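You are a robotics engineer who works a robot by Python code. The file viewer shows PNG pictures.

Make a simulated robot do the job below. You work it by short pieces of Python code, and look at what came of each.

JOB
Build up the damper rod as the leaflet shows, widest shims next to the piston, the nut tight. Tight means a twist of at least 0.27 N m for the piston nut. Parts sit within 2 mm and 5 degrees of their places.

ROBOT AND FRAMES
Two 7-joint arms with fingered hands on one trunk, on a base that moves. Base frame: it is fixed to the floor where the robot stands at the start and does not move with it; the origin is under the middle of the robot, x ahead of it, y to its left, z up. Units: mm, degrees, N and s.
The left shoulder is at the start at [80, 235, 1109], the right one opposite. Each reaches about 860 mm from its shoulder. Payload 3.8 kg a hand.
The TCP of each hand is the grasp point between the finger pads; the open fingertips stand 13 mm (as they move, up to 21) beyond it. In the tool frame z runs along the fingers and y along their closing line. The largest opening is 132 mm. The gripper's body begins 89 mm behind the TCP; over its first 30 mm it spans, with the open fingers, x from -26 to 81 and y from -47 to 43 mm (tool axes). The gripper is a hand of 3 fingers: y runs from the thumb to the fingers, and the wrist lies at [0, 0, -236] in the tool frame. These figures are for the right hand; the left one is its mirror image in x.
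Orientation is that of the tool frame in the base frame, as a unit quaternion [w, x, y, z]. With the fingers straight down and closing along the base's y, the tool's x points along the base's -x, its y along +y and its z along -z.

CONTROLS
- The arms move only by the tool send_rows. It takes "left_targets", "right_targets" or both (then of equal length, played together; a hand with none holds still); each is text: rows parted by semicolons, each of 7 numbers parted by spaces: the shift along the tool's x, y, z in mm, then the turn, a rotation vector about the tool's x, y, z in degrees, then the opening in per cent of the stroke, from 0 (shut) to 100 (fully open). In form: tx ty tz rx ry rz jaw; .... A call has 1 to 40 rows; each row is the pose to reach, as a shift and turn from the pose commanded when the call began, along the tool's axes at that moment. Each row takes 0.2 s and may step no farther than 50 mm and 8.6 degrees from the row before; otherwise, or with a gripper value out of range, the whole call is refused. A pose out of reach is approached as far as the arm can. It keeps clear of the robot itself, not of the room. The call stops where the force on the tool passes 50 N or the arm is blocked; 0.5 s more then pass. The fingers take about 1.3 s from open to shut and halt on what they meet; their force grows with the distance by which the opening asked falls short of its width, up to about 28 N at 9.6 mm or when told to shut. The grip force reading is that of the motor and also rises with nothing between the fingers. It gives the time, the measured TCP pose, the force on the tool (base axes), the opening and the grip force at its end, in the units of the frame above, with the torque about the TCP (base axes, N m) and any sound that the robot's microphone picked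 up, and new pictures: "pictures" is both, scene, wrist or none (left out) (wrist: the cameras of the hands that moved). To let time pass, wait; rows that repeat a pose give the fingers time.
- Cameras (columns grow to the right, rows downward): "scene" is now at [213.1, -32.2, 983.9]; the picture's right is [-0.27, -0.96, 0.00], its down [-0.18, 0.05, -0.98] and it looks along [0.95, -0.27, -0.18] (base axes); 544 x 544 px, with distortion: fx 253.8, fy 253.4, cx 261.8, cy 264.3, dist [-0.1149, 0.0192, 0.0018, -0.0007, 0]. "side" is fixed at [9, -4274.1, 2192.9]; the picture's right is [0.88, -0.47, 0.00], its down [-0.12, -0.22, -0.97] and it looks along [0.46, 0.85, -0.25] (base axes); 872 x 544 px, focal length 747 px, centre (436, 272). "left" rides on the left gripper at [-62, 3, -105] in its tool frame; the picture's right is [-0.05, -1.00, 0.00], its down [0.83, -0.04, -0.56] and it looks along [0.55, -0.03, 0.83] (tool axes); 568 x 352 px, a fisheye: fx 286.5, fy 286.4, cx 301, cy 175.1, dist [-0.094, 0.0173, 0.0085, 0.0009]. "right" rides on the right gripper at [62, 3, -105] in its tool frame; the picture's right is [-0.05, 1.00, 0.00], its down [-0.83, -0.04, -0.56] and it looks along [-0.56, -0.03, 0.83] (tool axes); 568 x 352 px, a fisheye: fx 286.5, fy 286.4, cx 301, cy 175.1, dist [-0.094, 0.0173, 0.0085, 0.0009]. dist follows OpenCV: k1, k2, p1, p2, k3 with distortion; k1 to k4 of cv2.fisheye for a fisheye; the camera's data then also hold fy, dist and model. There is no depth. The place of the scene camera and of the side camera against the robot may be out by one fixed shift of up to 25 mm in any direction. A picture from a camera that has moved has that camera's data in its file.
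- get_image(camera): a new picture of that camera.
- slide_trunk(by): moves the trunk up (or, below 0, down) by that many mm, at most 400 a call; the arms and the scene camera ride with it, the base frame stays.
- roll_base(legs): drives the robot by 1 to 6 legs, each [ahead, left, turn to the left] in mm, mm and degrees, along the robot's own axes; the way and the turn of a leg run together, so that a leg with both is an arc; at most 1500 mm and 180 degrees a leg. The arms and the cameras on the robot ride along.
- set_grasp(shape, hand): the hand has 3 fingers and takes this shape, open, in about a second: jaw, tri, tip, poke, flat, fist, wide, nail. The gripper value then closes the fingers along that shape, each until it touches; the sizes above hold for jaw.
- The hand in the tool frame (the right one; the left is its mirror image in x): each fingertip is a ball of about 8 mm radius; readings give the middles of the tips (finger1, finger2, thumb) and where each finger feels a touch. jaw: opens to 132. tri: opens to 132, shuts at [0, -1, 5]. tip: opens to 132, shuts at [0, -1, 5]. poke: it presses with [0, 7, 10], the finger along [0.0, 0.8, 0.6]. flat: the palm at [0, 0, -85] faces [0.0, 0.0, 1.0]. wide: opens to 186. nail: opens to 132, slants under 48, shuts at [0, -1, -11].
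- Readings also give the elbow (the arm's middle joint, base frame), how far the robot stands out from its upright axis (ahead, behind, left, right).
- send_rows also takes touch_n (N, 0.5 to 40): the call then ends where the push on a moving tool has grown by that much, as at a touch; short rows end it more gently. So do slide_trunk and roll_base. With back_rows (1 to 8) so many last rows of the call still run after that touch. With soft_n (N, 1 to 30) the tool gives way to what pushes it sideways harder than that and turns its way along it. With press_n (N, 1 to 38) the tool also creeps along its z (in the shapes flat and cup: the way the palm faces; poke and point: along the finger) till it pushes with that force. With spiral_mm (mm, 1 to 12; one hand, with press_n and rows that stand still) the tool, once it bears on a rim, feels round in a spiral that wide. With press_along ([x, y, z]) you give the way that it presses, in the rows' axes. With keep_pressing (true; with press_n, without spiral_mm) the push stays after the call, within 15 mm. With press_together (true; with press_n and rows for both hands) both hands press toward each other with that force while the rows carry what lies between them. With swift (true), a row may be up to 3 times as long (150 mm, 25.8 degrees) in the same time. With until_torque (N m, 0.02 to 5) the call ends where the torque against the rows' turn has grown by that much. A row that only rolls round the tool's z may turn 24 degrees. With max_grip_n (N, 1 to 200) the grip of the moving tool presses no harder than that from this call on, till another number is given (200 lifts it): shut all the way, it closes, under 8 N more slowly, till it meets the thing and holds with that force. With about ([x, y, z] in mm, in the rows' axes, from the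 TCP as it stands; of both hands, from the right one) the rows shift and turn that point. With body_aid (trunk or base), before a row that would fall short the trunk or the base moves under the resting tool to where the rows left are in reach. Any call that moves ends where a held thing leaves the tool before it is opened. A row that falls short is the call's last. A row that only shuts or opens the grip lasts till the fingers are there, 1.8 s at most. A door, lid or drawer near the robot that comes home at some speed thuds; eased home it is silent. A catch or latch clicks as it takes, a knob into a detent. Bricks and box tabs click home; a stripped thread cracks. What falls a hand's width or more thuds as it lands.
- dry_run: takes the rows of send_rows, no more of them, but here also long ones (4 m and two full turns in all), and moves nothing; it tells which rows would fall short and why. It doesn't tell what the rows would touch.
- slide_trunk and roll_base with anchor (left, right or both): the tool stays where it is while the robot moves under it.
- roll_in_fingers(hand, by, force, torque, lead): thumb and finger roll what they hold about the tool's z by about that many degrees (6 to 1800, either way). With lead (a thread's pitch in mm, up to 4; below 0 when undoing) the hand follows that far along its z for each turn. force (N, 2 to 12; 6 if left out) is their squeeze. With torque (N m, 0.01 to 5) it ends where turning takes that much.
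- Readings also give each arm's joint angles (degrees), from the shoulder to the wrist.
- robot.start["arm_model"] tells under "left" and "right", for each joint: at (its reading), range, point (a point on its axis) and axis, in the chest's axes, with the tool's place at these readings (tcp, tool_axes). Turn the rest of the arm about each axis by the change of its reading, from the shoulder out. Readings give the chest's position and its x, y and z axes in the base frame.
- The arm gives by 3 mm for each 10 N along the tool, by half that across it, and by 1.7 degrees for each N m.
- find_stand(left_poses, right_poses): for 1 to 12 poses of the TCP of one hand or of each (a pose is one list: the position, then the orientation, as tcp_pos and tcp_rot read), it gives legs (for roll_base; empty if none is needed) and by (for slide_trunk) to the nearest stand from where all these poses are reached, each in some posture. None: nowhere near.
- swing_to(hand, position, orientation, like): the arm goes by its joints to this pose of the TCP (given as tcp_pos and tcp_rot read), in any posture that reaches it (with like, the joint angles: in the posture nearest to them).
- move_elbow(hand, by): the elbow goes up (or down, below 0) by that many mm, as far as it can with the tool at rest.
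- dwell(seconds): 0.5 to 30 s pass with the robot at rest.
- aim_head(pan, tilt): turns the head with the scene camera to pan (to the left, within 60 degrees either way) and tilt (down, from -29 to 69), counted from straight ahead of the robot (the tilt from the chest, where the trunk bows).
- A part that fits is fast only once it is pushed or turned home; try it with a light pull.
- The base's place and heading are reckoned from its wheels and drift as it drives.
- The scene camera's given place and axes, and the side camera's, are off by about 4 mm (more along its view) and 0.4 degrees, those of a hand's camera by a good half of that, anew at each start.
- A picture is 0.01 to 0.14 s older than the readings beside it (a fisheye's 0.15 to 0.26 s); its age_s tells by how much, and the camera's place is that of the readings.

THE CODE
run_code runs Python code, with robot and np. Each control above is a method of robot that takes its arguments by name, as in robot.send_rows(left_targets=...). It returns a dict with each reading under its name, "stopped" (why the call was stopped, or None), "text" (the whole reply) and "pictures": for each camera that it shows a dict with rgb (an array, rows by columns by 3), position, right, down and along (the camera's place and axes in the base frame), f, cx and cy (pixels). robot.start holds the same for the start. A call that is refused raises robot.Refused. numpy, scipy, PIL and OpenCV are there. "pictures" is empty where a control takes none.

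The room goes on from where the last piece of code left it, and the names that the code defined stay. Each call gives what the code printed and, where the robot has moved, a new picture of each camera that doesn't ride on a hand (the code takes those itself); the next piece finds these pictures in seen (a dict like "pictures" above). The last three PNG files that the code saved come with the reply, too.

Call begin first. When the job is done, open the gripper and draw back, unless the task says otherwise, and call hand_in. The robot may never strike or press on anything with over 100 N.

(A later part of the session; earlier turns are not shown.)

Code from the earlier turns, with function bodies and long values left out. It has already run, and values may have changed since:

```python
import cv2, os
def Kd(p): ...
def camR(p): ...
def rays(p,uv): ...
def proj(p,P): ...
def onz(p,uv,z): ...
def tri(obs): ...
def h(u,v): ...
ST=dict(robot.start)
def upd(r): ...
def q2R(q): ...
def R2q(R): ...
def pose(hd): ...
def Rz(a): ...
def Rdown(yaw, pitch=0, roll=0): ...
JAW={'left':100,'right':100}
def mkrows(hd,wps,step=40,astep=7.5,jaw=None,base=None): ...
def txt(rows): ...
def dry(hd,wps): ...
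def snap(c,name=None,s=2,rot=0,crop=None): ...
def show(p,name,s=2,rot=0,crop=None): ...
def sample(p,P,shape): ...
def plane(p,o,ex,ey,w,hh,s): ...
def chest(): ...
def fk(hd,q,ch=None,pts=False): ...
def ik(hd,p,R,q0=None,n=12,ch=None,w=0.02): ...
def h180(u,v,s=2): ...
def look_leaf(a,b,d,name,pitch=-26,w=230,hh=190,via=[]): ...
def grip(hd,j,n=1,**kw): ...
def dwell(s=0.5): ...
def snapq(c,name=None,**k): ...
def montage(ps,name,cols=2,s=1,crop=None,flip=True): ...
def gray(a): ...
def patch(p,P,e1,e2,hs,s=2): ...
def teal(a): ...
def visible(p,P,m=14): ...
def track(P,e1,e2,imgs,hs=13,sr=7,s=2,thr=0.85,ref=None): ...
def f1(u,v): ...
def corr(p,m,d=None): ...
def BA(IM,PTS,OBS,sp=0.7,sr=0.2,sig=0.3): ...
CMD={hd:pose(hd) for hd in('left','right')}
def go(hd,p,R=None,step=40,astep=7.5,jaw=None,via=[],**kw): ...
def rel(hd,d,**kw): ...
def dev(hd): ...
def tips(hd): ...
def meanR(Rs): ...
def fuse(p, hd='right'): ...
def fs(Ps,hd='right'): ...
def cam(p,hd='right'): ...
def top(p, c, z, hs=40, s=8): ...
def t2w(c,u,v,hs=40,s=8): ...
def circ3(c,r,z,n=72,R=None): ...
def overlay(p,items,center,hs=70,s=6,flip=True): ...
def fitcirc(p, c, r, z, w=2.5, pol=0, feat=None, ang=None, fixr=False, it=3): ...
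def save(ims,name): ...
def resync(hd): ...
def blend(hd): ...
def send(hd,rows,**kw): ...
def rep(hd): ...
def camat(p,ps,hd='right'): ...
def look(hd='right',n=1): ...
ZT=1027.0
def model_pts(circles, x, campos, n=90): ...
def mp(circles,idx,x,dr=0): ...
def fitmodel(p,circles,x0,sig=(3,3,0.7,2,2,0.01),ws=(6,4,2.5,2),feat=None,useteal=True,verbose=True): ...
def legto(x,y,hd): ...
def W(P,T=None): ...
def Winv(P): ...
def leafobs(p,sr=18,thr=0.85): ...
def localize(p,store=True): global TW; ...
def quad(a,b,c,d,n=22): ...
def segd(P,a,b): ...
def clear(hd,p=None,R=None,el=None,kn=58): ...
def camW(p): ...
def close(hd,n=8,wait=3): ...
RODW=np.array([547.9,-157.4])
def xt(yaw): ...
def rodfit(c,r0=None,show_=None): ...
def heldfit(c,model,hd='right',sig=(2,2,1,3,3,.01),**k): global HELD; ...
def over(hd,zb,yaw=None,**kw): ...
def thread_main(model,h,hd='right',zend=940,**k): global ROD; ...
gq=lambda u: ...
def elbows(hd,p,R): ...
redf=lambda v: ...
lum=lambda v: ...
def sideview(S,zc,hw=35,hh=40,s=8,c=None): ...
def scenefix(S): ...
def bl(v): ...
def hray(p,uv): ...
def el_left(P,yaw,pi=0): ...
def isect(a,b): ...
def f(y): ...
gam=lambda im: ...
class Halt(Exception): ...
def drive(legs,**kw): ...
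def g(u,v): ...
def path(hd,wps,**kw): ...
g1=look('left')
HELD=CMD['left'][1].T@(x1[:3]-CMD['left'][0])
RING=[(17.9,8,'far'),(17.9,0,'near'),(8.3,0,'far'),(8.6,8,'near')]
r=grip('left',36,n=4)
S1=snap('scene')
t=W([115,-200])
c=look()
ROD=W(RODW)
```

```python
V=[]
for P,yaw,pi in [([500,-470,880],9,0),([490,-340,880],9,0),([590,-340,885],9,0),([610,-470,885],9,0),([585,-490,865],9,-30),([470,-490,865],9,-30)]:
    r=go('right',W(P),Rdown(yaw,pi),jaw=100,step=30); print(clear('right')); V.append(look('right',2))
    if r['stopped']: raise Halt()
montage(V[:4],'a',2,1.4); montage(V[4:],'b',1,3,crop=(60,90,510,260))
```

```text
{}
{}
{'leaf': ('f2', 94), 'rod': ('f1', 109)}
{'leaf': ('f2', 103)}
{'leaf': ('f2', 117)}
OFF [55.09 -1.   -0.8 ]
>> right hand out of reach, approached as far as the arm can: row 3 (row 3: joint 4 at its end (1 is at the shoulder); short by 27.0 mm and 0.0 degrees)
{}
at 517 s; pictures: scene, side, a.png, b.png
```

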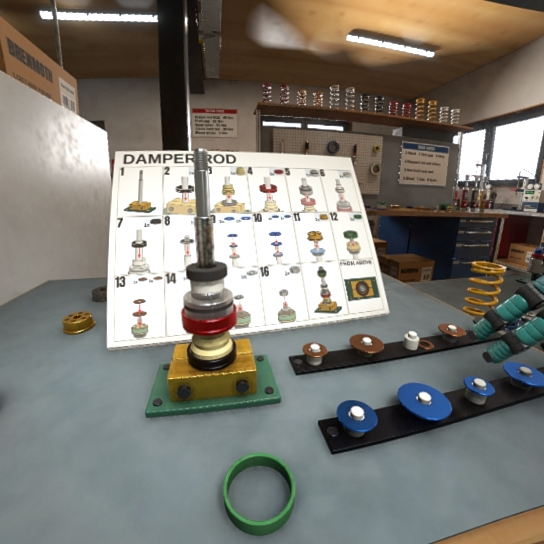

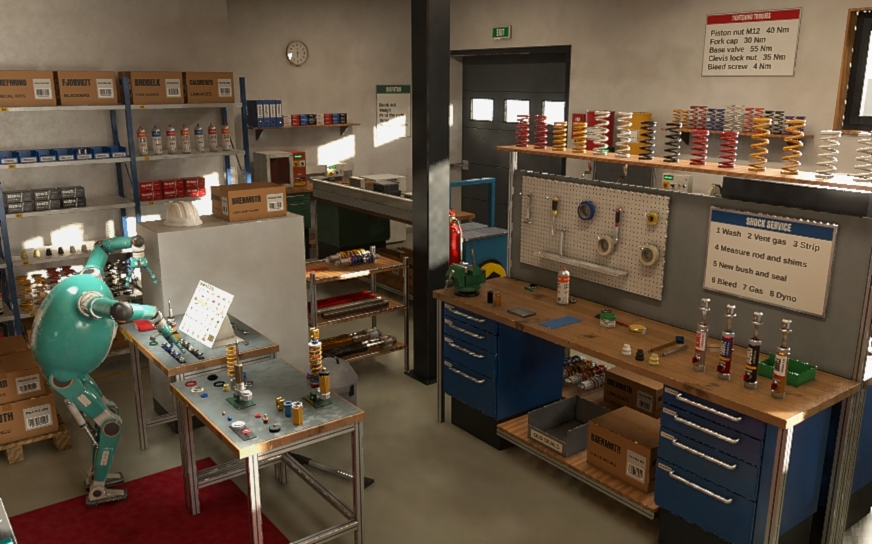

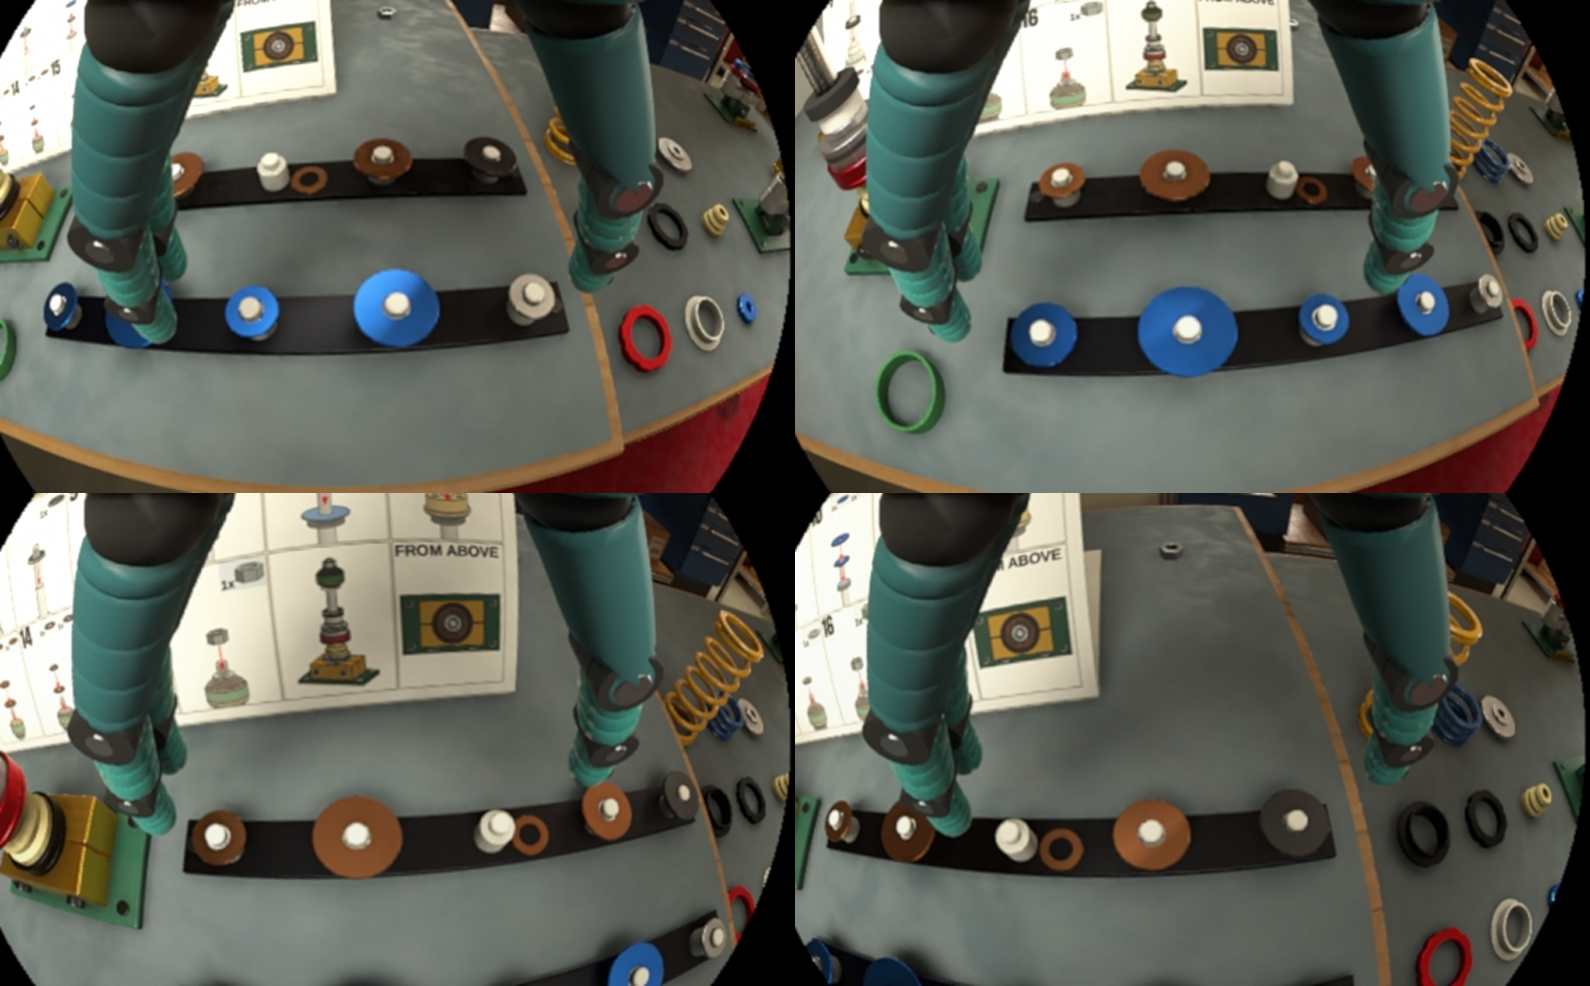

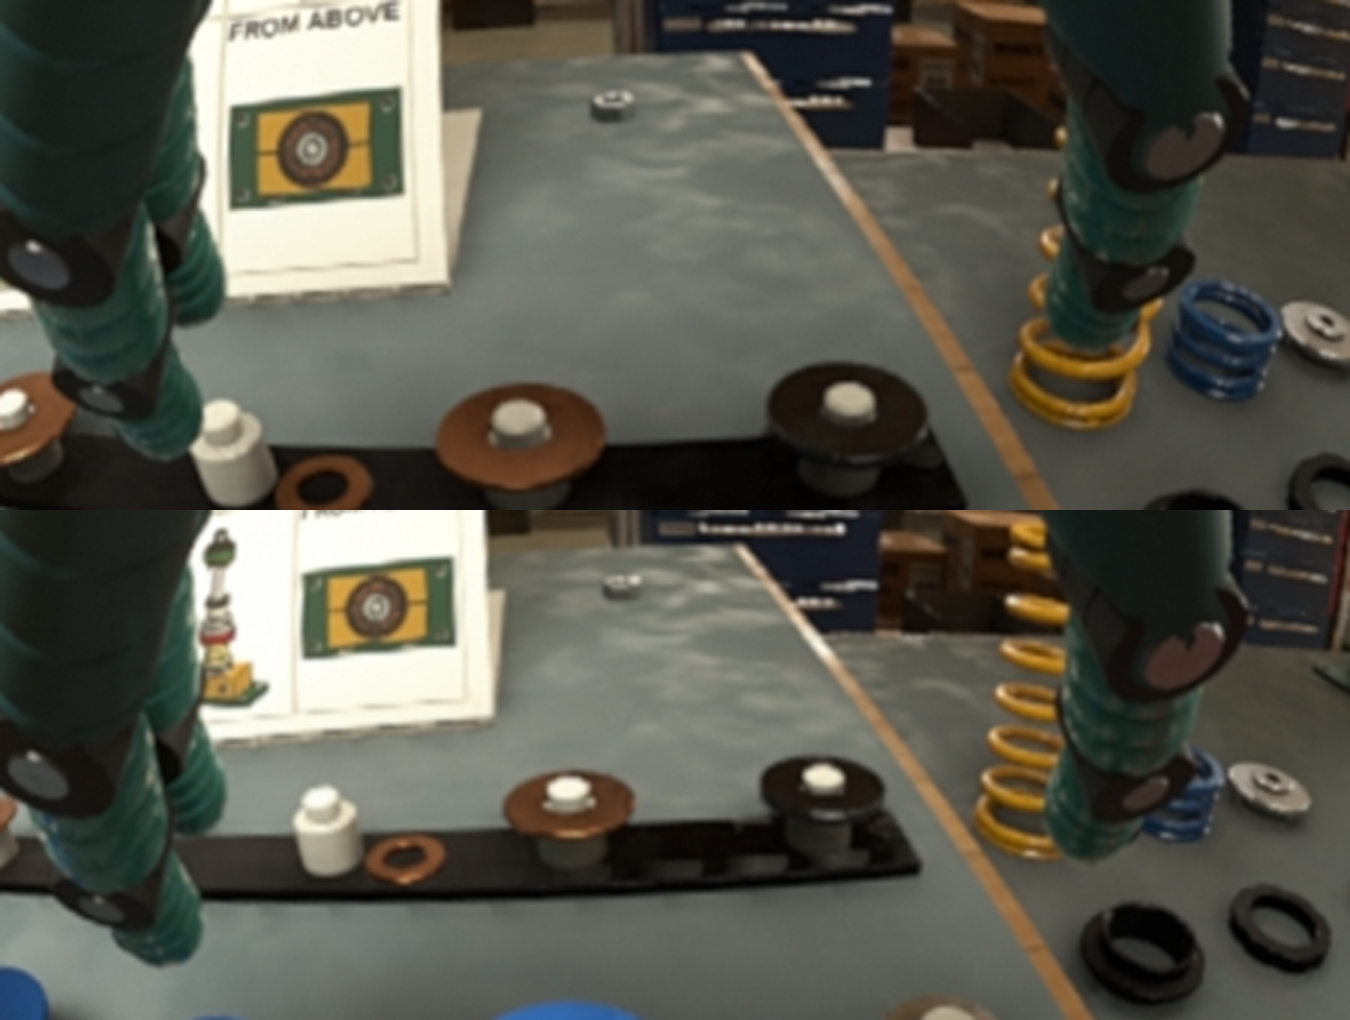

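```python
go('right',W([560,-480,890]),Rdown(9),step=20)
names=['b1','b2','b3','b4','w2','r1','r2','r3','r4','w1']
init={'b1':(482,-280),'b2':(493,-345),'b3':(503,-411),'b4':(514,-476),'w2':(524,-540),'r1':(581,-267),'r2':(592,-333),'r3':(602,-399),'r4':(613,-465),'w1':(623,-530)}
def m1(i,u,v): return h180(u-795*(i%2),v-493*(i//2),1.4)
def m2(i,u,v): return (60+450-(u+.5)/3-.5,90+170-(v-510*(i-4)+.5)/3-.5)
pp={'b1':[(0,m1(0,57,302)),(1,m1(1,1041,330))],'b2':[(1,m1(1,1188,327))],'b3':[(0,m1(0,249,307)),(1,m1(1,1326,315))],'b4':[(0,m1(0,397,302)),(1,m1(1,1427,300))],'w2':[(0,m1(0,535,292)),(1,m1(1,1492,289))],
'r1':[(1,m1(1,1060,173)),(2,m1(2,215,833))],'r2':[(1,m1(1,1175,167)),(2,m1(2,356,833)),(3,m1(3,904,825))],'r3':[(0,m1(0,272,159)),(2,m1(2,498,823)),(3,m1(3,1012,831)),(5,m2(5,320,797))],
'r4':[(0,m1(0,382,151)),(2,m1(2,610,807)),(3,m1(3,1150,830)),(4,m2(4,519,415)),(5,m2(5,568,786))],'w1':[(0,m1(0,492,151)),(3,m1(3,1297,819)),(4,m2(4,849,397)),(5,m2(5,824,774))]}
PEG={}
for n in names:
    if len(pp[n])>1: X,e=tri([(V[i],uv) for i,uv in pp[n]]); print(n,X,np.abs(e).max())
    PEG[n]=np.mean([onz(V[i],uv,823)[:2] for i,uv in pp[n] if i<4],0)
print(PEG)
# shim plane: centre agreement between steep and slanted views
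for n,r0,views in [('r4',16,(3,4,5)),('w1',15,(3,4,5))]:
    for z in (816,818,820):
        print(n,z,[(lambda f:(f[0].round(1).tolist(),round(f[1],2)))(fitcirc(V[i],PEG[n],r0,z,w=3)) for i in views])
for n,r0,i in [('b1',14,1),('b2',20,1),('b3',11,0),('b4',17,0),('w2',11,0),('r1',13,2),('r2',19,2),('r4',16,3),('w1',15,3)]:
    print(n,fitcirc(V[i],PEG[n],r0,818,w=3))
t=onz(V[3],m1(3,1061,849),806); print(t,fitcirc(V[3],t,10,806,w=2),fitcirc(V[3],t,6,806,w=1.5))
```

```text
b1 [ 501.15 -287.03  825.13] 0.5
b3 [ 522.3  -415.64  823.01] 0.2
b4 [ 533.6  -482.03  821.75] 0.2
w2 [ 545.35 -550.12  818.41] 0.4
r1 [ 595.5  -271.37  825.4 ] 0.0
r2 [ 605.08 -336.39  825.59] 0.5
r3 [ 617.05 -401.33  822.03] 1.0
r4 [ 627.07 -466.88  823.42] 1.4
w1 [ 637.34 -533.17  823.68] 0.9
{'b1': array([ 501.84, -285.35]), 'b2': array([ 512.26, -351.14]), 'b3': array([ 522.3 , -415.66]), 'b4': array([ 532.96, -481.54]), 'w2': array([ 542.71, -546.32]), 'r1': array([ 596.98, -270.2 ]), 'r2': array([ 606.46, -335.5 ]), 'r3': array([ 616.51, -401.48]), 'r4': array([ 627.31, -466.37]), 'w1': array([ 638.07, -533.22])}
r4 816 [([627.8, -466.1], np.float64(17.59)), ([629.4, -468.5], np.float64(14.88)), ([630.9, -467.0], np.float64(17.7))]
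r4 818 [([627.0, -466.3], np.float64(17.38)), ([629.8, -466.1], np.float64(17.25)), ([627.4, -467.7], np.float64(17.35))]
r4 820 [([626.3, -466.5], np.float64(17.18)), ([627.3, -466.9], np.float64(16.95)), ([623.7, -468.4], np.float64(17.06))]
w1 816 [([639.4, -534.3], np.float64(17.55)), ([638.9, -533.6], np.float64(14.65)), ([640.8, -532.2], np.float64(15.4))]
w1 818 [([638.5, -533.6], np.float64(17.38)), ([637.7, -532.5], np.float64(13.95)), ([636.9, -531.8], np.float64(15.04))]
w1 820 [([637.6, -533.0], np.float64(17.15)), ([639.2, -533.2], np.float64(17.33)), ([636.7, -533.7], np.float64(17.08))]
b1 (array([ 502.35, -285.24]), np.float64(16.29650695249794), 90, 0.1544748818852515)
b2 (array([ 512.94, -351.06]), np.float64(22.18667569714264), 90, 0.11623257561805111)
b3 (array([ 522.76, -414.85]), np.float64(13.163964696144252), 90, 0.09806720519114176)
b4 (array([ 533.21, -482.01]), np.float64(19.45903990365648), 90, 0.1306951561894092)
w2 (array([ 544.1 , -548.83]), np.float64(12.181406408557795), 90, 0.15457990687223777)
r1 (array([ 596.09, -269.83]), np.float64(14.416858465361583), 90, 0.1553724981212774)
r2 (array([ 606.79, -335.9 ]), np.float64(20.25198911932878), 90, 0.11961502798097001)
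r4 (array([ 627.04, -466.3 ]), np.float64(17.381981521398536), 90, 0.11124746831427856)
w1 (array([ 638.52, -533.62]), np.float64(17.37594548988238), 90, 0.21717069629868035)
[ 616.83 -422.48  806.  ] (array([ 616.91, -422.12]), np.float64(11.095342318856574), 90, 0.10135446586826635) (array([ 616.98, -422.08]), np.float64(6.1195988546913105), 90, 0.09092828392154528)
at 518 s; pictures: scene, side
```

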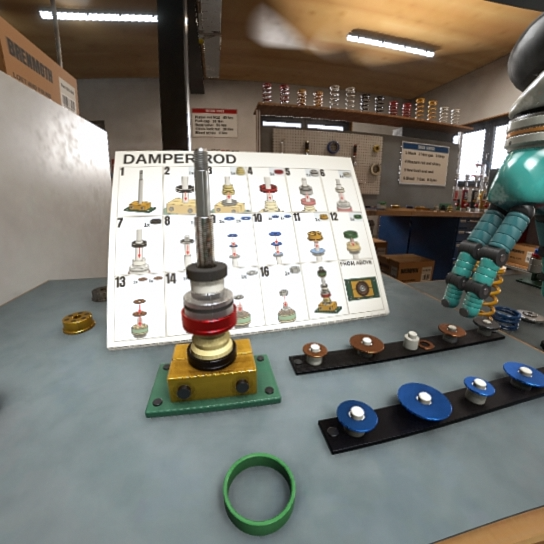

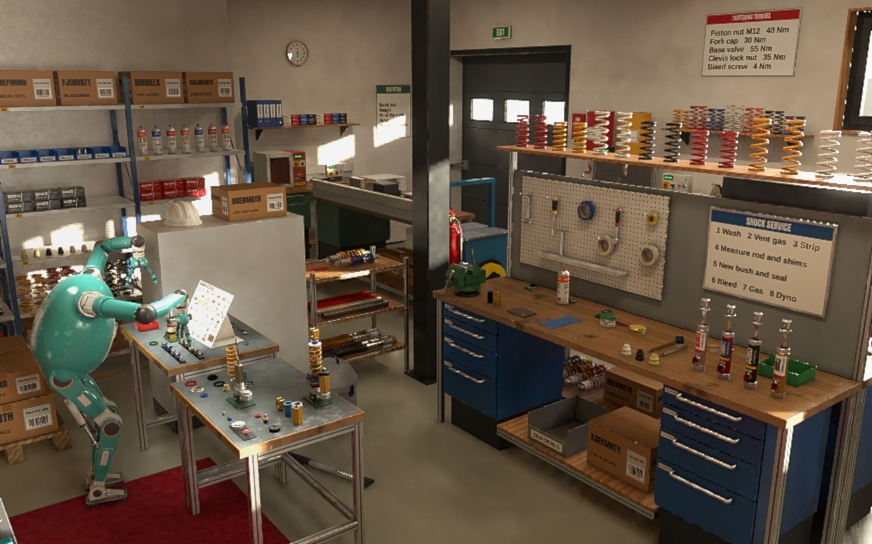

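```python
SH={'w1':(17,2.5),'b3':(13,1.2),'b1':(16,1.2),'b4':(19,1.2),'b2':(22,1.2),'r2':(20,1.2),'r4':(17,1.2),'r1':(14,1.2),'w2':(12,2.5),'r3':(11,1.2)}
ZC=818.3  # collar top
def smodel(n,hole=True):
    r,th=SH[n]; m=[(r,th,'far'),(r,0,'near')]
    return m+([(6.2,th,'near'),(6.2,0,'far')] if hole else [])
def contact(hd='right'):
    T=ST.get(hd+'_touch')
    if not T or any(t is None for t in T): return None
    T=np.array(T); return T[:,2],T[:,2]-np.array(ST[hd+'_fingertips'])[:,2]
def hover_peg(n,yaw=99):
    r,th=SH[n]; j=(2*r+13)/1.32
    path('right',[([*PEG[n],880],Rdown(yaw))],step=30,jaw=j)
    go('right',[*PEG[n],842],step=12)
    c=look(); x,P=fitmodel(c,smodel(n,False),[*PEG[n],ZC],sig=(3,3,.3,.3,.3,.3))
    print('peg',fitcirc(c,x,4.6,823.5,w=1.5,pol=-1)[:2])
    return c,x,P
def grab_peg(n,x,force=4,dz=0):
    r,th=SH[n]; yc=((r+8)-np.sqrt((r+8)**2-144))/2-0.6
    p=np.r_[x[:2],ZC+th/2+4.6+dz]-yc*CMD['right'][1][:,1]
    rr=go('right',p,step=4,touch_n=2)
    if rr['stopped']: raise Halt()
    close('right',force,wait=4); print('contact',contact())
path('right',[(W([600,-500,900]),Rdown(60))])
c,x,P=hover_peg('w1'); i1=gam(overlay(c,[(P,(0,255,0))],x[:3],hs=60,s=5))
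grab_peg('w1',x)
g0=look(); x0,P0=fitmodel(g0,smodel('w1',False),x[:3],sig=(3,3,1,2,2,.05))
save([i1,gam(overlay(g0,[(P0,(0,255,0))],x[:3],hs=60,s=5))],'a')
```

```text
fit [ 636.07 -529.94  818.34    0.04    0.05    0.13] n 86 / 86 med 0.19 inl 0.85
peg (array([ 636.02, -530.39]), np.float64(5.205254804653284))
right t 526.9 pos [ 637.2 -530.2  824.6] cmd [ 637.04 -529.89  824.19] z [ 0. -0. -1.] yaw 99.1 F [-1.0, 0.4, 0.3] T [0.01, 0.03, -0.01] w 27.9 gf 3.1 touch [[7.8, 16.2, 5.8], [-7.5, 14.3, 5.1], [1.1, -17.6, 3.9]] tips [[11.7, 22.0, 5.3], [-12.1, 20.4, 5.2], [0.4, -24.5, 3.7]] q [ 75.  73. -55.  96. -96.  86.  30.]
contact (array([5.8, 5.1, 3.9]), array([ 0.5, -0.1,  0.2]))
fit [ 637.42 -530.22  819.19    1.55    0.32    0.01] n 60 / 87 med 0.16 inl 0.80
at 527 s; pictures: scene, side, a.png
```

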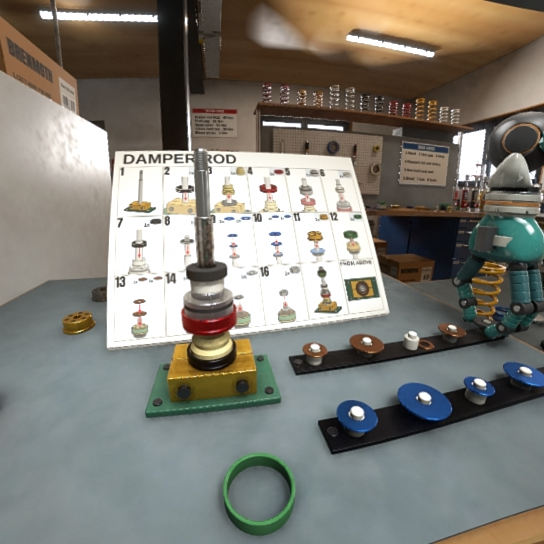

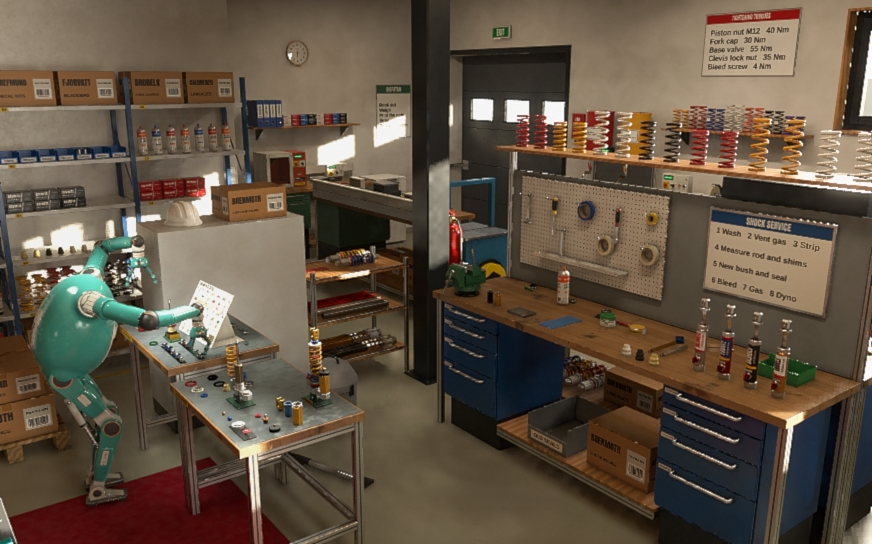

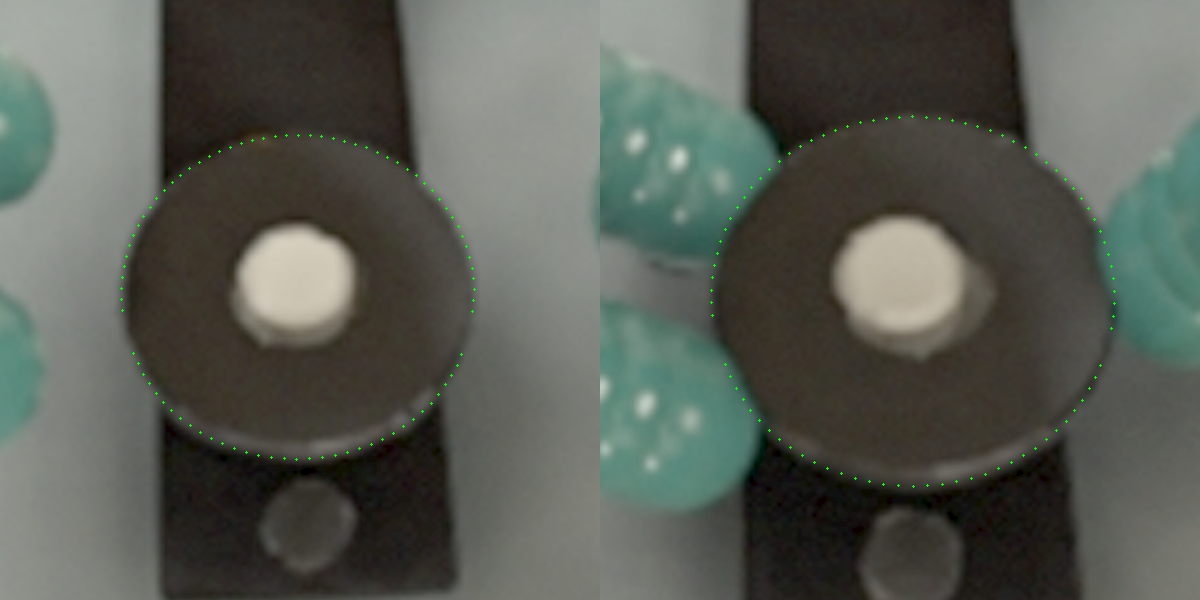

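```python
def lift_peg(n):
    global HELD
    r=rel('right',[0,0,14],step=3)
    if r['stopped']: raise Halt()
    c=look(); p,R=c['tcp']; HELD=np.array([0,0,4.6+SH[n][1]/2])
    x,P=heldfit(c,smodel(n),sig=(2,2,1,3,3,.1)); print('HELD',HELD,'contact',contact(),'w',ST['right_grip_width'])
    return gam(overlay(c,[(P[::2],(0,255,0))],x[:3],hs=60,s=5))
def carry(gap=5,yaw=165):
    p=CMD['right'][0]; R=Rdown(yaw); e=np.r_[ROD,ZT+gap+14]-R@HELD
    mid=(p+e)/2; mid[2]=max(e[2]-30,p[2]); d=mid[:2]-ROD; 
    v=ROD+d/np.linalg.norm(d)*95
    r=go('right',e,R,step=18,astep=6,via=[(p+[0,0,25],None),(np.r_[v,e[2]+5],R)])
    if r['stopped']: raise Halt()
    r=over('right',ZT+gap,step=5,touch_n=2)
    if r['stopped']: raise Halt()
def align(n,model=None,sig=(2,2,.7,2,2,.1),rsr=None):
    c=look(); x,P=heldfit(c,model or smodel(n),sig=sig)
    rr,P2=fitmodel(c,[(4.55,0,'all')],[*ROD,ZT],sig=(3,3,.01,.01,.01,.08),ws=(4,3,2,1.5),useteal=False,feat=lum)
    d=rr[:2]-x[:2]; S=snap('scene'); print('offset',d,'gap',x[2]-ZT,'contact',contact(),'F',ST['right_force'])
    return d,rr[:2],[overlay(c,[(P[::2],(0,255,0)),(P2[::3],(255,0,0))],x[:3],hs=55,s=6),sideview(S,ZT,30,25,10)[0]]
i0=lift_peg('w1'); carry(4); SOFF=scenefix(snap('scene'))
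d,rr,ims=align('w1'); save([i0]+ims,'a')
```

```text
fit [ 637.46 -530.94  833.7     1.17   -0.29   -0.1 ] n 148 / 174 med 0.18 inl 0.85
HELD [ 0.94 -0.38  4.63] contact (array([5. , 5.7, 3.9]), array([-0.3,  0.5,  0.7])) w 27.8
42 [-0.44  6.28 11.66] 0.3610094350942177
fit [ 562.13 -161.52 1030.62   -2.36   -3.99   -0.23] n 153 / 175 med 0.23 inl 0.67
fit [ 560.46 -160.86 1027.     -0.     -0.     -0.07] n 90 / 90 med 0.16 inl 1.00
offset [-1.68  0.66] gap 3.616252080768618 contact (array([4.4, 6.2, 3.8]), array([-0.9,  0.1,  0.6])) F [-0.4, 0.5, 0.5]
at 537 s; pictures: scene, side, a.png
```

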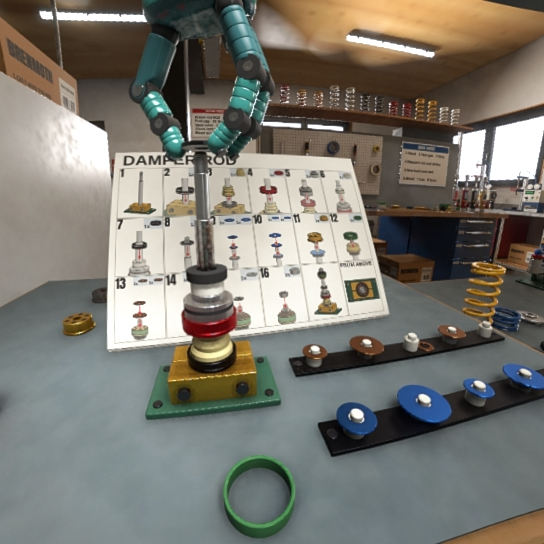

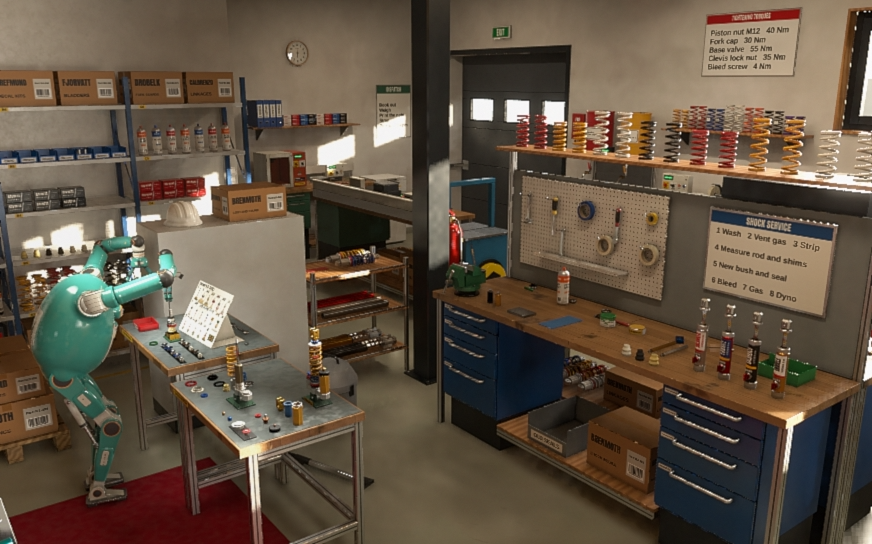

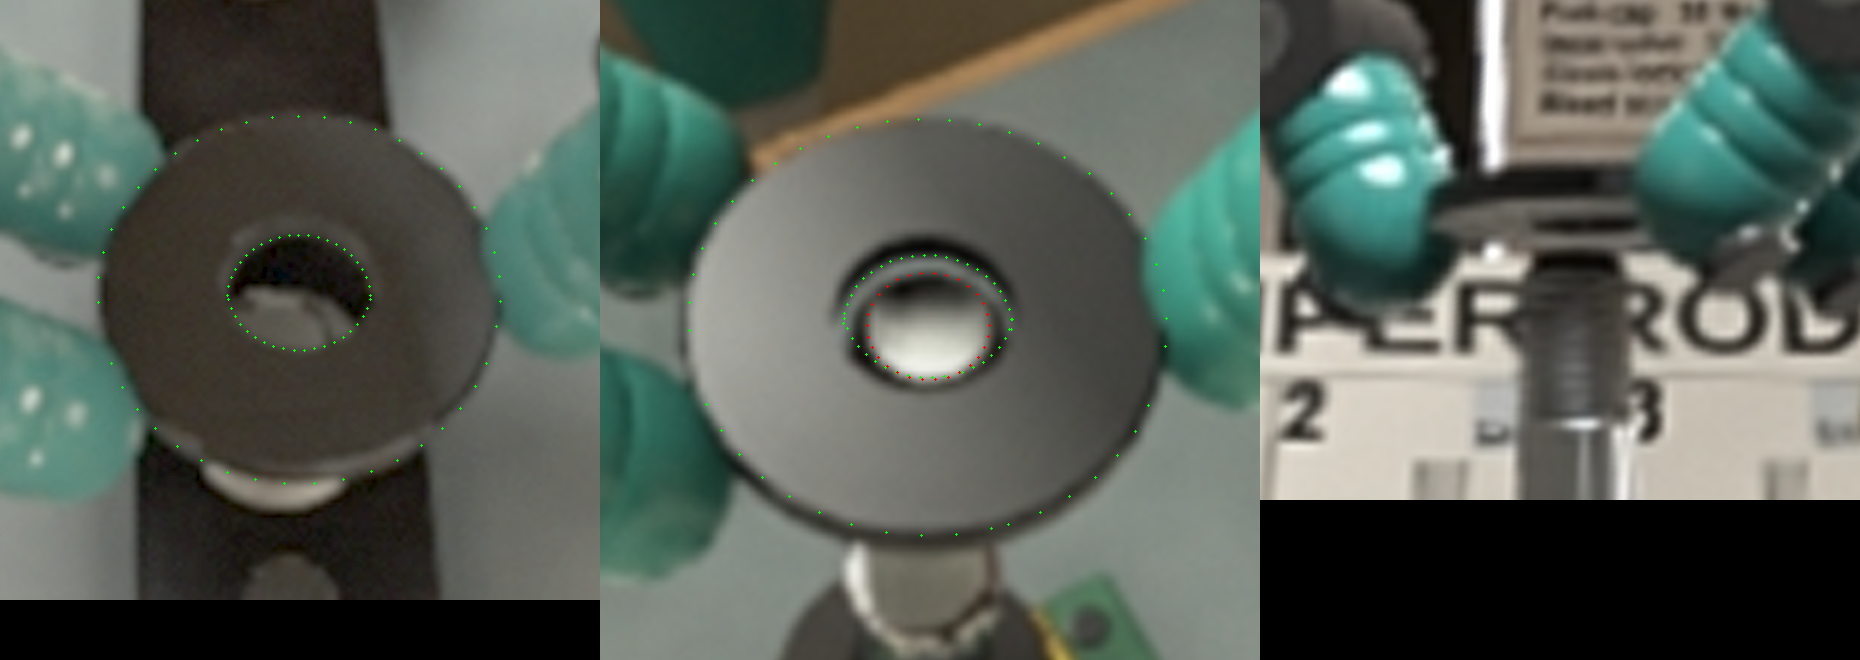

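```python
ROD=rr; rel('right',[d[0],d[1],-1],step=3)
d,rr,ims=align('w1',[(17,3,'all'),(6.3,3,'all')]); ROD=rr
def descend(zb,d=None,first=7):
    if d is not None and np.linalg.norm(d)>0.25: rel('right',[d[0],d[1],0])
    r=rel('right',[0,0,-first],step=0.8,touch_n=1.8); rep('right')
    if r['stopped']: return False
    z=(CMD['right'][0]+CMD['right'][1]@HELD)[2]
    r=rel('right',[0,0,zb-z],step=2,touch_n=2.2); rep('right')
    print('part bottom',(CMD['right'][0]+CMD['right'][1]@HELD)[2]); return not r['stopped']
save(ims,'a')
if np.linalg.norm(d)<1: print(descend(975,d))
```

```text
fit [ 561.38 -161.45 1028.95    0.88   -2.2    -0.2 ] n 156 / 180 med 0.19 inl 0.69
fit [ 560.43 -161.43 1027.     -0.     -0.     -0.03] n 90 / 90 med 0.13 inl 1.00
offset [-0.96  0.02] gap 1.9481307577113967 contact (array([4.8, 6.3, 3.7]), array([-0.5,  0.2,  0.5])) F [0.7, 0.5, -0.6]
right t 540.2 pos [ 560.3 -161.4 1026.9] cmd [ 559.88 -161.67 1026.71] z [-0. -0. -1.] yaw 164.7 F [1.0, -1.5, -1.0] T [0.0, -0.01, 0.0] w 27.6 gf 3.1 touch [[8.5, 14.8, 5.9], [-7.9, 14.4, 6.2], [1.1, -17.1, 4.1]] tips [[11.7, 22.0, 5.3], [-11.8, 19.1, 6.1], [-0.3, -23.8, 3.2]] q [121.  34. -68.  91. -77.  98.  11.]
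right t 545.4 pos [ 559.  -162.   979.6] cmd [ 559.73 -161.72  979.93] z [-0. -0. -1.] yaw 164.7 F [0.6, 0.8, -0.5] T [0.01, -0.02, -0.02] w 28.2 gf 3.3 touch [[8.4, 14.8, 5.2], [-8.5, 13.1, 5.4], [0.9, -17.2, 3.5]] tips [[11.7, 22.0, 5.3], [-11.8, 18.0, 5.1], [-0.1, -24.8, 4.2]] q [116.  33. -71.  94. -81.  94.  12.]
part bottom 974.9340175804289
True
at 545 s; pictures: scene, side, a.png
```

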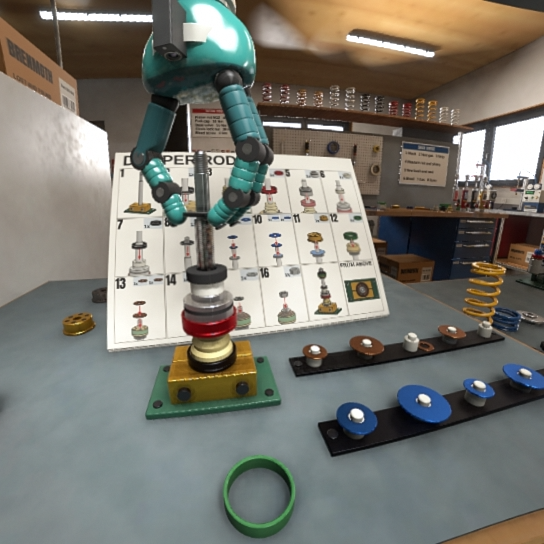

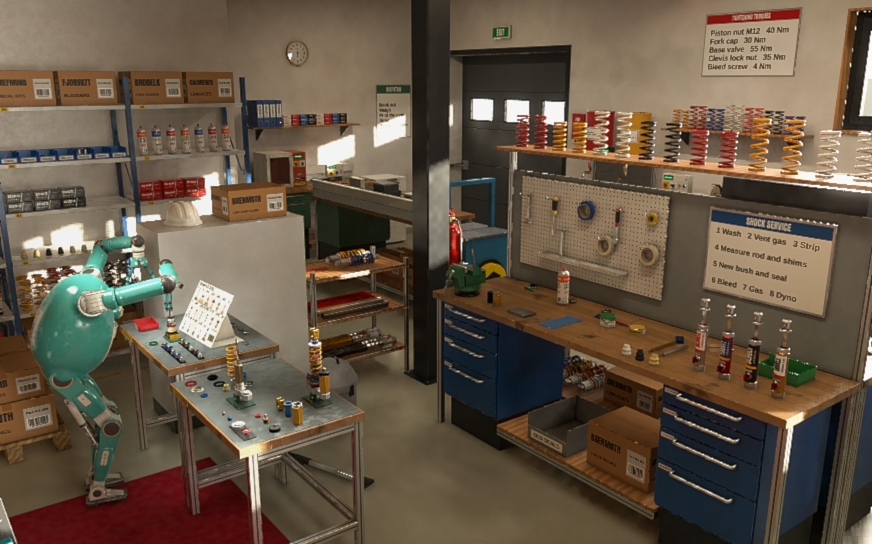

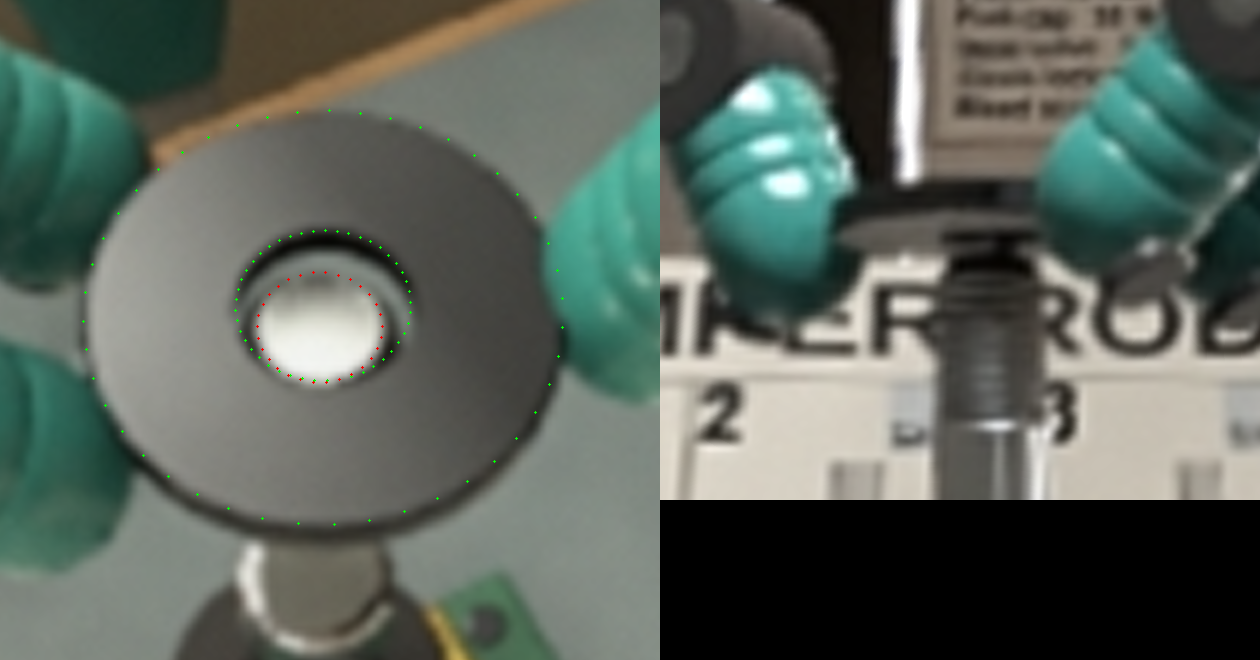

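```python
r=rel('right',[0,0,-6],step=0.6,touch_n=1.8); rep('right'); print('bottom',(CMD['right'][0]+CMD['right'][1]@HELD)[2])
def release(j,up=1055):
    grip('right',j,n=3); dwell(0.5)
    c=look(); S=snap('scene')
    p=CMD['right'][0]; r=go('right',[p[0],p[1],up],step=15)
    return c,S
c,S=release(36); S2=snap('scene')
save([overlay(c,[],[*ROD,975],hs=60,s=5),sideview(S2,980,30,30,10)[0]],'a')
```

```text
STOPPED: stopped in row 10 (right hand): the force on the tool changed by as much as was asked; the commanded pose now lies on the row's line, as far along as 
right t 547.9 pos [ 561.  -161.4  975.9] cmd [ 561.  -161.4  975.9] z [-0. -0. -1.] yaw 164.7 F [0.2, 1.0, -0.4] T [-0.03, 0.0, 0.04] w 27.4 gf 2.7 touch [None, None, [1.0, -17.0, 1.9]] tips [[11.8, 19.2, 4.6], [-11.7, 17.6, 5.6], [-0.3, -24.8, 4.0]] q [116.  33. -71.  94. -81.  94.  12.]
bottom 970.9041113112521
at 552 s; pictures: scene, side, a.png
```

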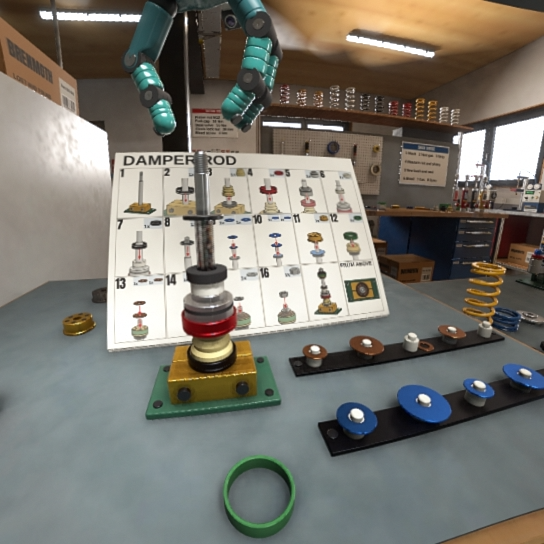

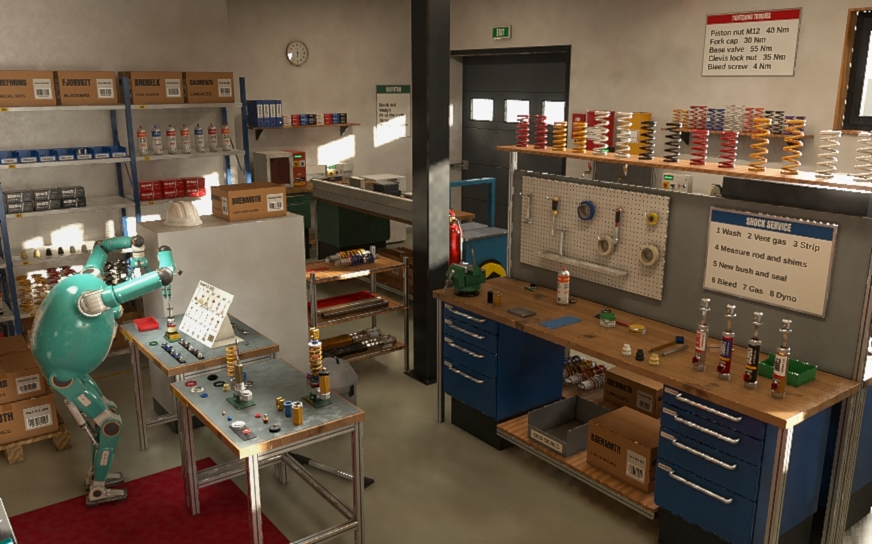

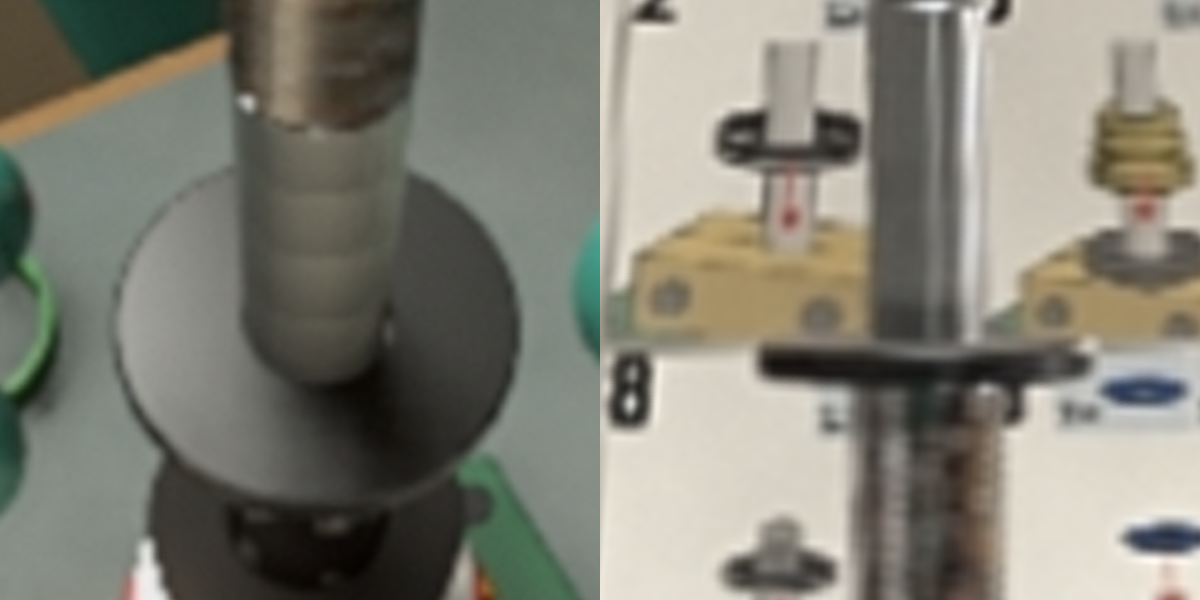

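```python
ZC=819.0
for k in SH:
    if k[0]!='w': SH[k]=(SH[k][0],1.4)
def grab_peg(n,x,force=5,dz=0):
    r,th=SH[n]; yc=((r+8)-np.sqrt((r+8)**2-144))/2-1.5
    p=np.r_[x[:2],ZC+th/2+4.6+dz]-yc*CMD['right'][1][:,1]
    rr=go('right',p,step=4,touch_n=2)
    if rr['stopped']: raise Halt()
    close('right',force,wait=4); print('contact',contact())
def leave_rod(n):
    t=PEG[n]; d=t-ROD; d/=np.linalg.norm(d)
    path('right',[(np.r_[ROD+d*100,1055],Rdown(130)),(np.r_[t,930],Rdown(99))],step=35)
leave_rod('b3')
c,x,P=hover_peg('b3'); i1=overlay(c,[(P[::2],(0,255,0))],x[:3],hs=50,s=6)
grab_peg('b3',x)
g0=look(); x0,P0=fitmodel(g0,smodel('b3',False),x[:3],sig=(3,3,1,2,2,.05))
save([i1,overlay(g0,[(P0[::2],(0,255,0))],x[:3],hs=50,s=6)],'a')
```

```text
fit [ 520.68 -415.29  819.04   -0.01   -0.03    0.33] n 87 / 87 med 0.17 inl 0.79
peg (array([ 520.67, -414.93]), np.float64(5.262138500818919))
right t 562.1 pos [ 522.8 -415.7  824.4] cmd [ 521.37 -415.35  824.24] z [-0.  0. -1.] yaw 99.1 F [-0.2, 0.1, 0.2] T [0.01, 0.01, 0.03] w 18.8 gf 4.2 touch [[7.2, 12.1, 5.6], [-8.1, 12.6, 5.1], [0.1, -10.5, 4.0]] tips [[11.5, 16.6, 6.3], [-12.2, 17.5, 4.1], [0.6, -17.5, 4.2]] q [ 91.  74. -79. 126. -96.  76.  64.]
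contact (array([5.6, 5.1, 4. ]), array([-0.7,  1. , -0.2]))
fit [ 519.79 -416.06  820.04    4.61   -1.34    0.02] n 51 / 87 med 0.30 inl 0.67
at 563 s; pictures: scene, side, a.png
```

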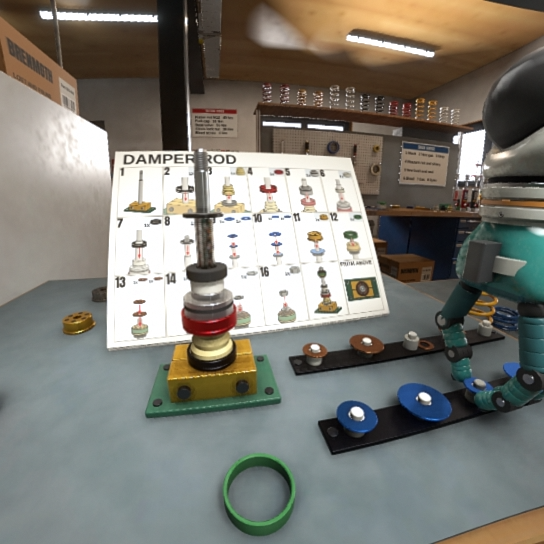

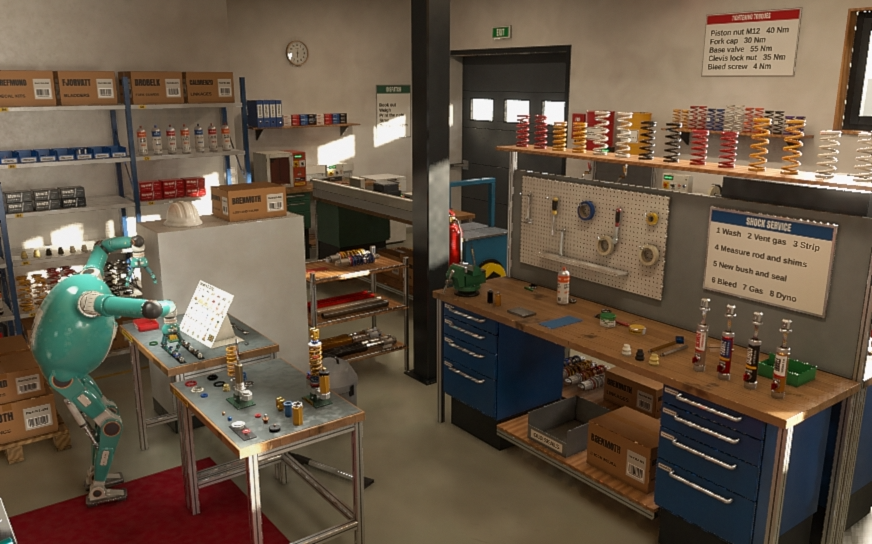

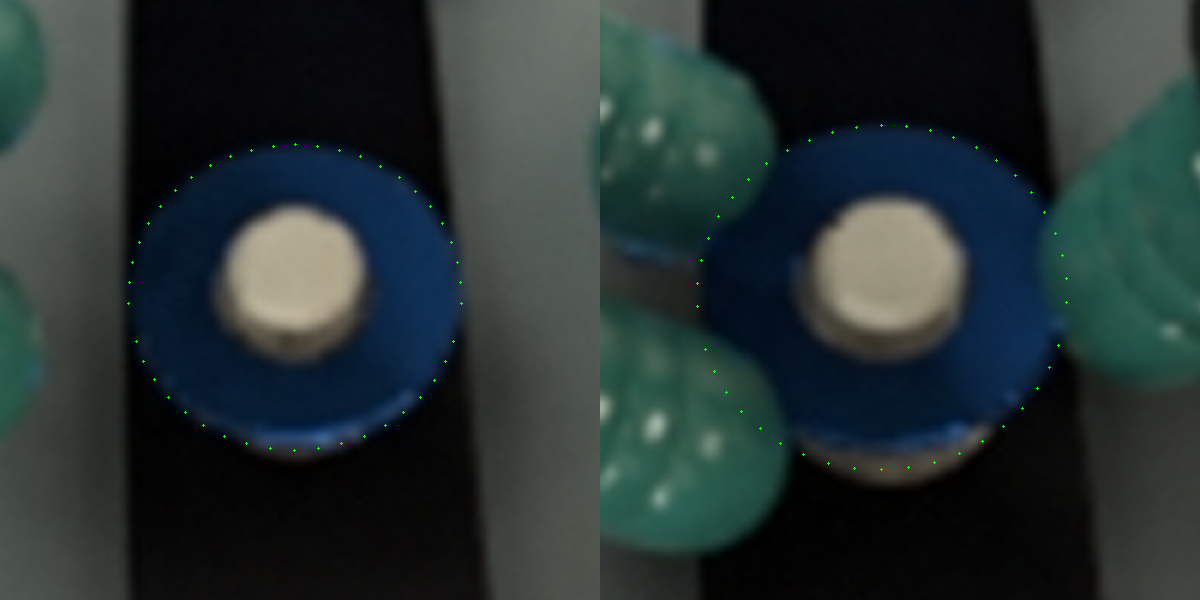

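```python
def tmodel(n):
    r,th=SH[n]; return [(r,th*0.6,'all'),(6.2,th*0.6,'all')]
def lift_peg(n):
    global HELD
    r=rel('right',[0,0,14],step=3)
    if r['stopped']: raise Halt()
    c=look(); p,R=c['tcp']; HELD=np.array([0,0.5,4.7+SH[n][1]/2])
    x,P=heldfit(c,tmodel(n),sig=(2,2,.5,2,2,.2)); print('HELD',HELD,'contact',contact(),'w',ST['right_grip_width'])
    return gam(overlay(c,[(P[::2],(0,255,0))],x[:3],hs=60,s=5))
def align2(n,sig=(2,2,.5,2,2,.2),model=None):
    global ROD
    for k in range(3):
        d,rr,ims=align(n,model or tmodel(n),sig=sig)
        if np.linalg.norm(rr-ROD)>3 or np.linalg.norm(d)>4: save(ims,'a'); raise Halt('odd fit')
        ROD=rr
        if np.linalg.norm(d)<0.6: return d,ims
        rel('right',[d[0],d[1],0])
    save(ims,'a'); raise Halt('no convergence')
i0=lift_peg('b3'); carry(3.5)
d,ims=align2('b3'); save([i0]+ims,'a')
```

```text
fit [ 520.2  -415.28  833.35    1.88    0.27   -0.3 ] n 140 / 180 med 0.26 inl 0.67
HELD [-0.3   1.46  5.03] contact (array([3.8, 4.6, 3.7]), array([-1.1,  0.5, -0.5])) w 18.1
fit [ 559.02 -160.94 1029.97    0.37   -2.66    0.25] n 135 / 180 med 0.25 inl 0.79
fit [ 560.96 -161.72 1027.     -0.     -0.     -0.17] n 90 / 90 med 0.16 inl 0.87
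offset [ 1.94 -0.78] gap 2.9668908833709793 contact (array([5.4, 5.3, 3.5]), array([ 0.5,  1.2, -0.7])) F [-0.3, -0.1, -0.2]
fit [ 561.15 -161.68 1029.81    0.42   -1.7     0.12] n 139 / 180 med 0.24 inl 0.81
fit [ 561.38 -161.4  1027.     -0.     -0.     -0.08] n 90 / 90 med 0.19 inl 0.99
offset [0.23 0.28] gap 2.810082164862024 contact (array([4.3, 6. , 4. ]), array([-0.6,  1.9, -0.2])) F [-0.3, 0.1, -0.6]
at 572 s; pictures: scene, side, a.png
```

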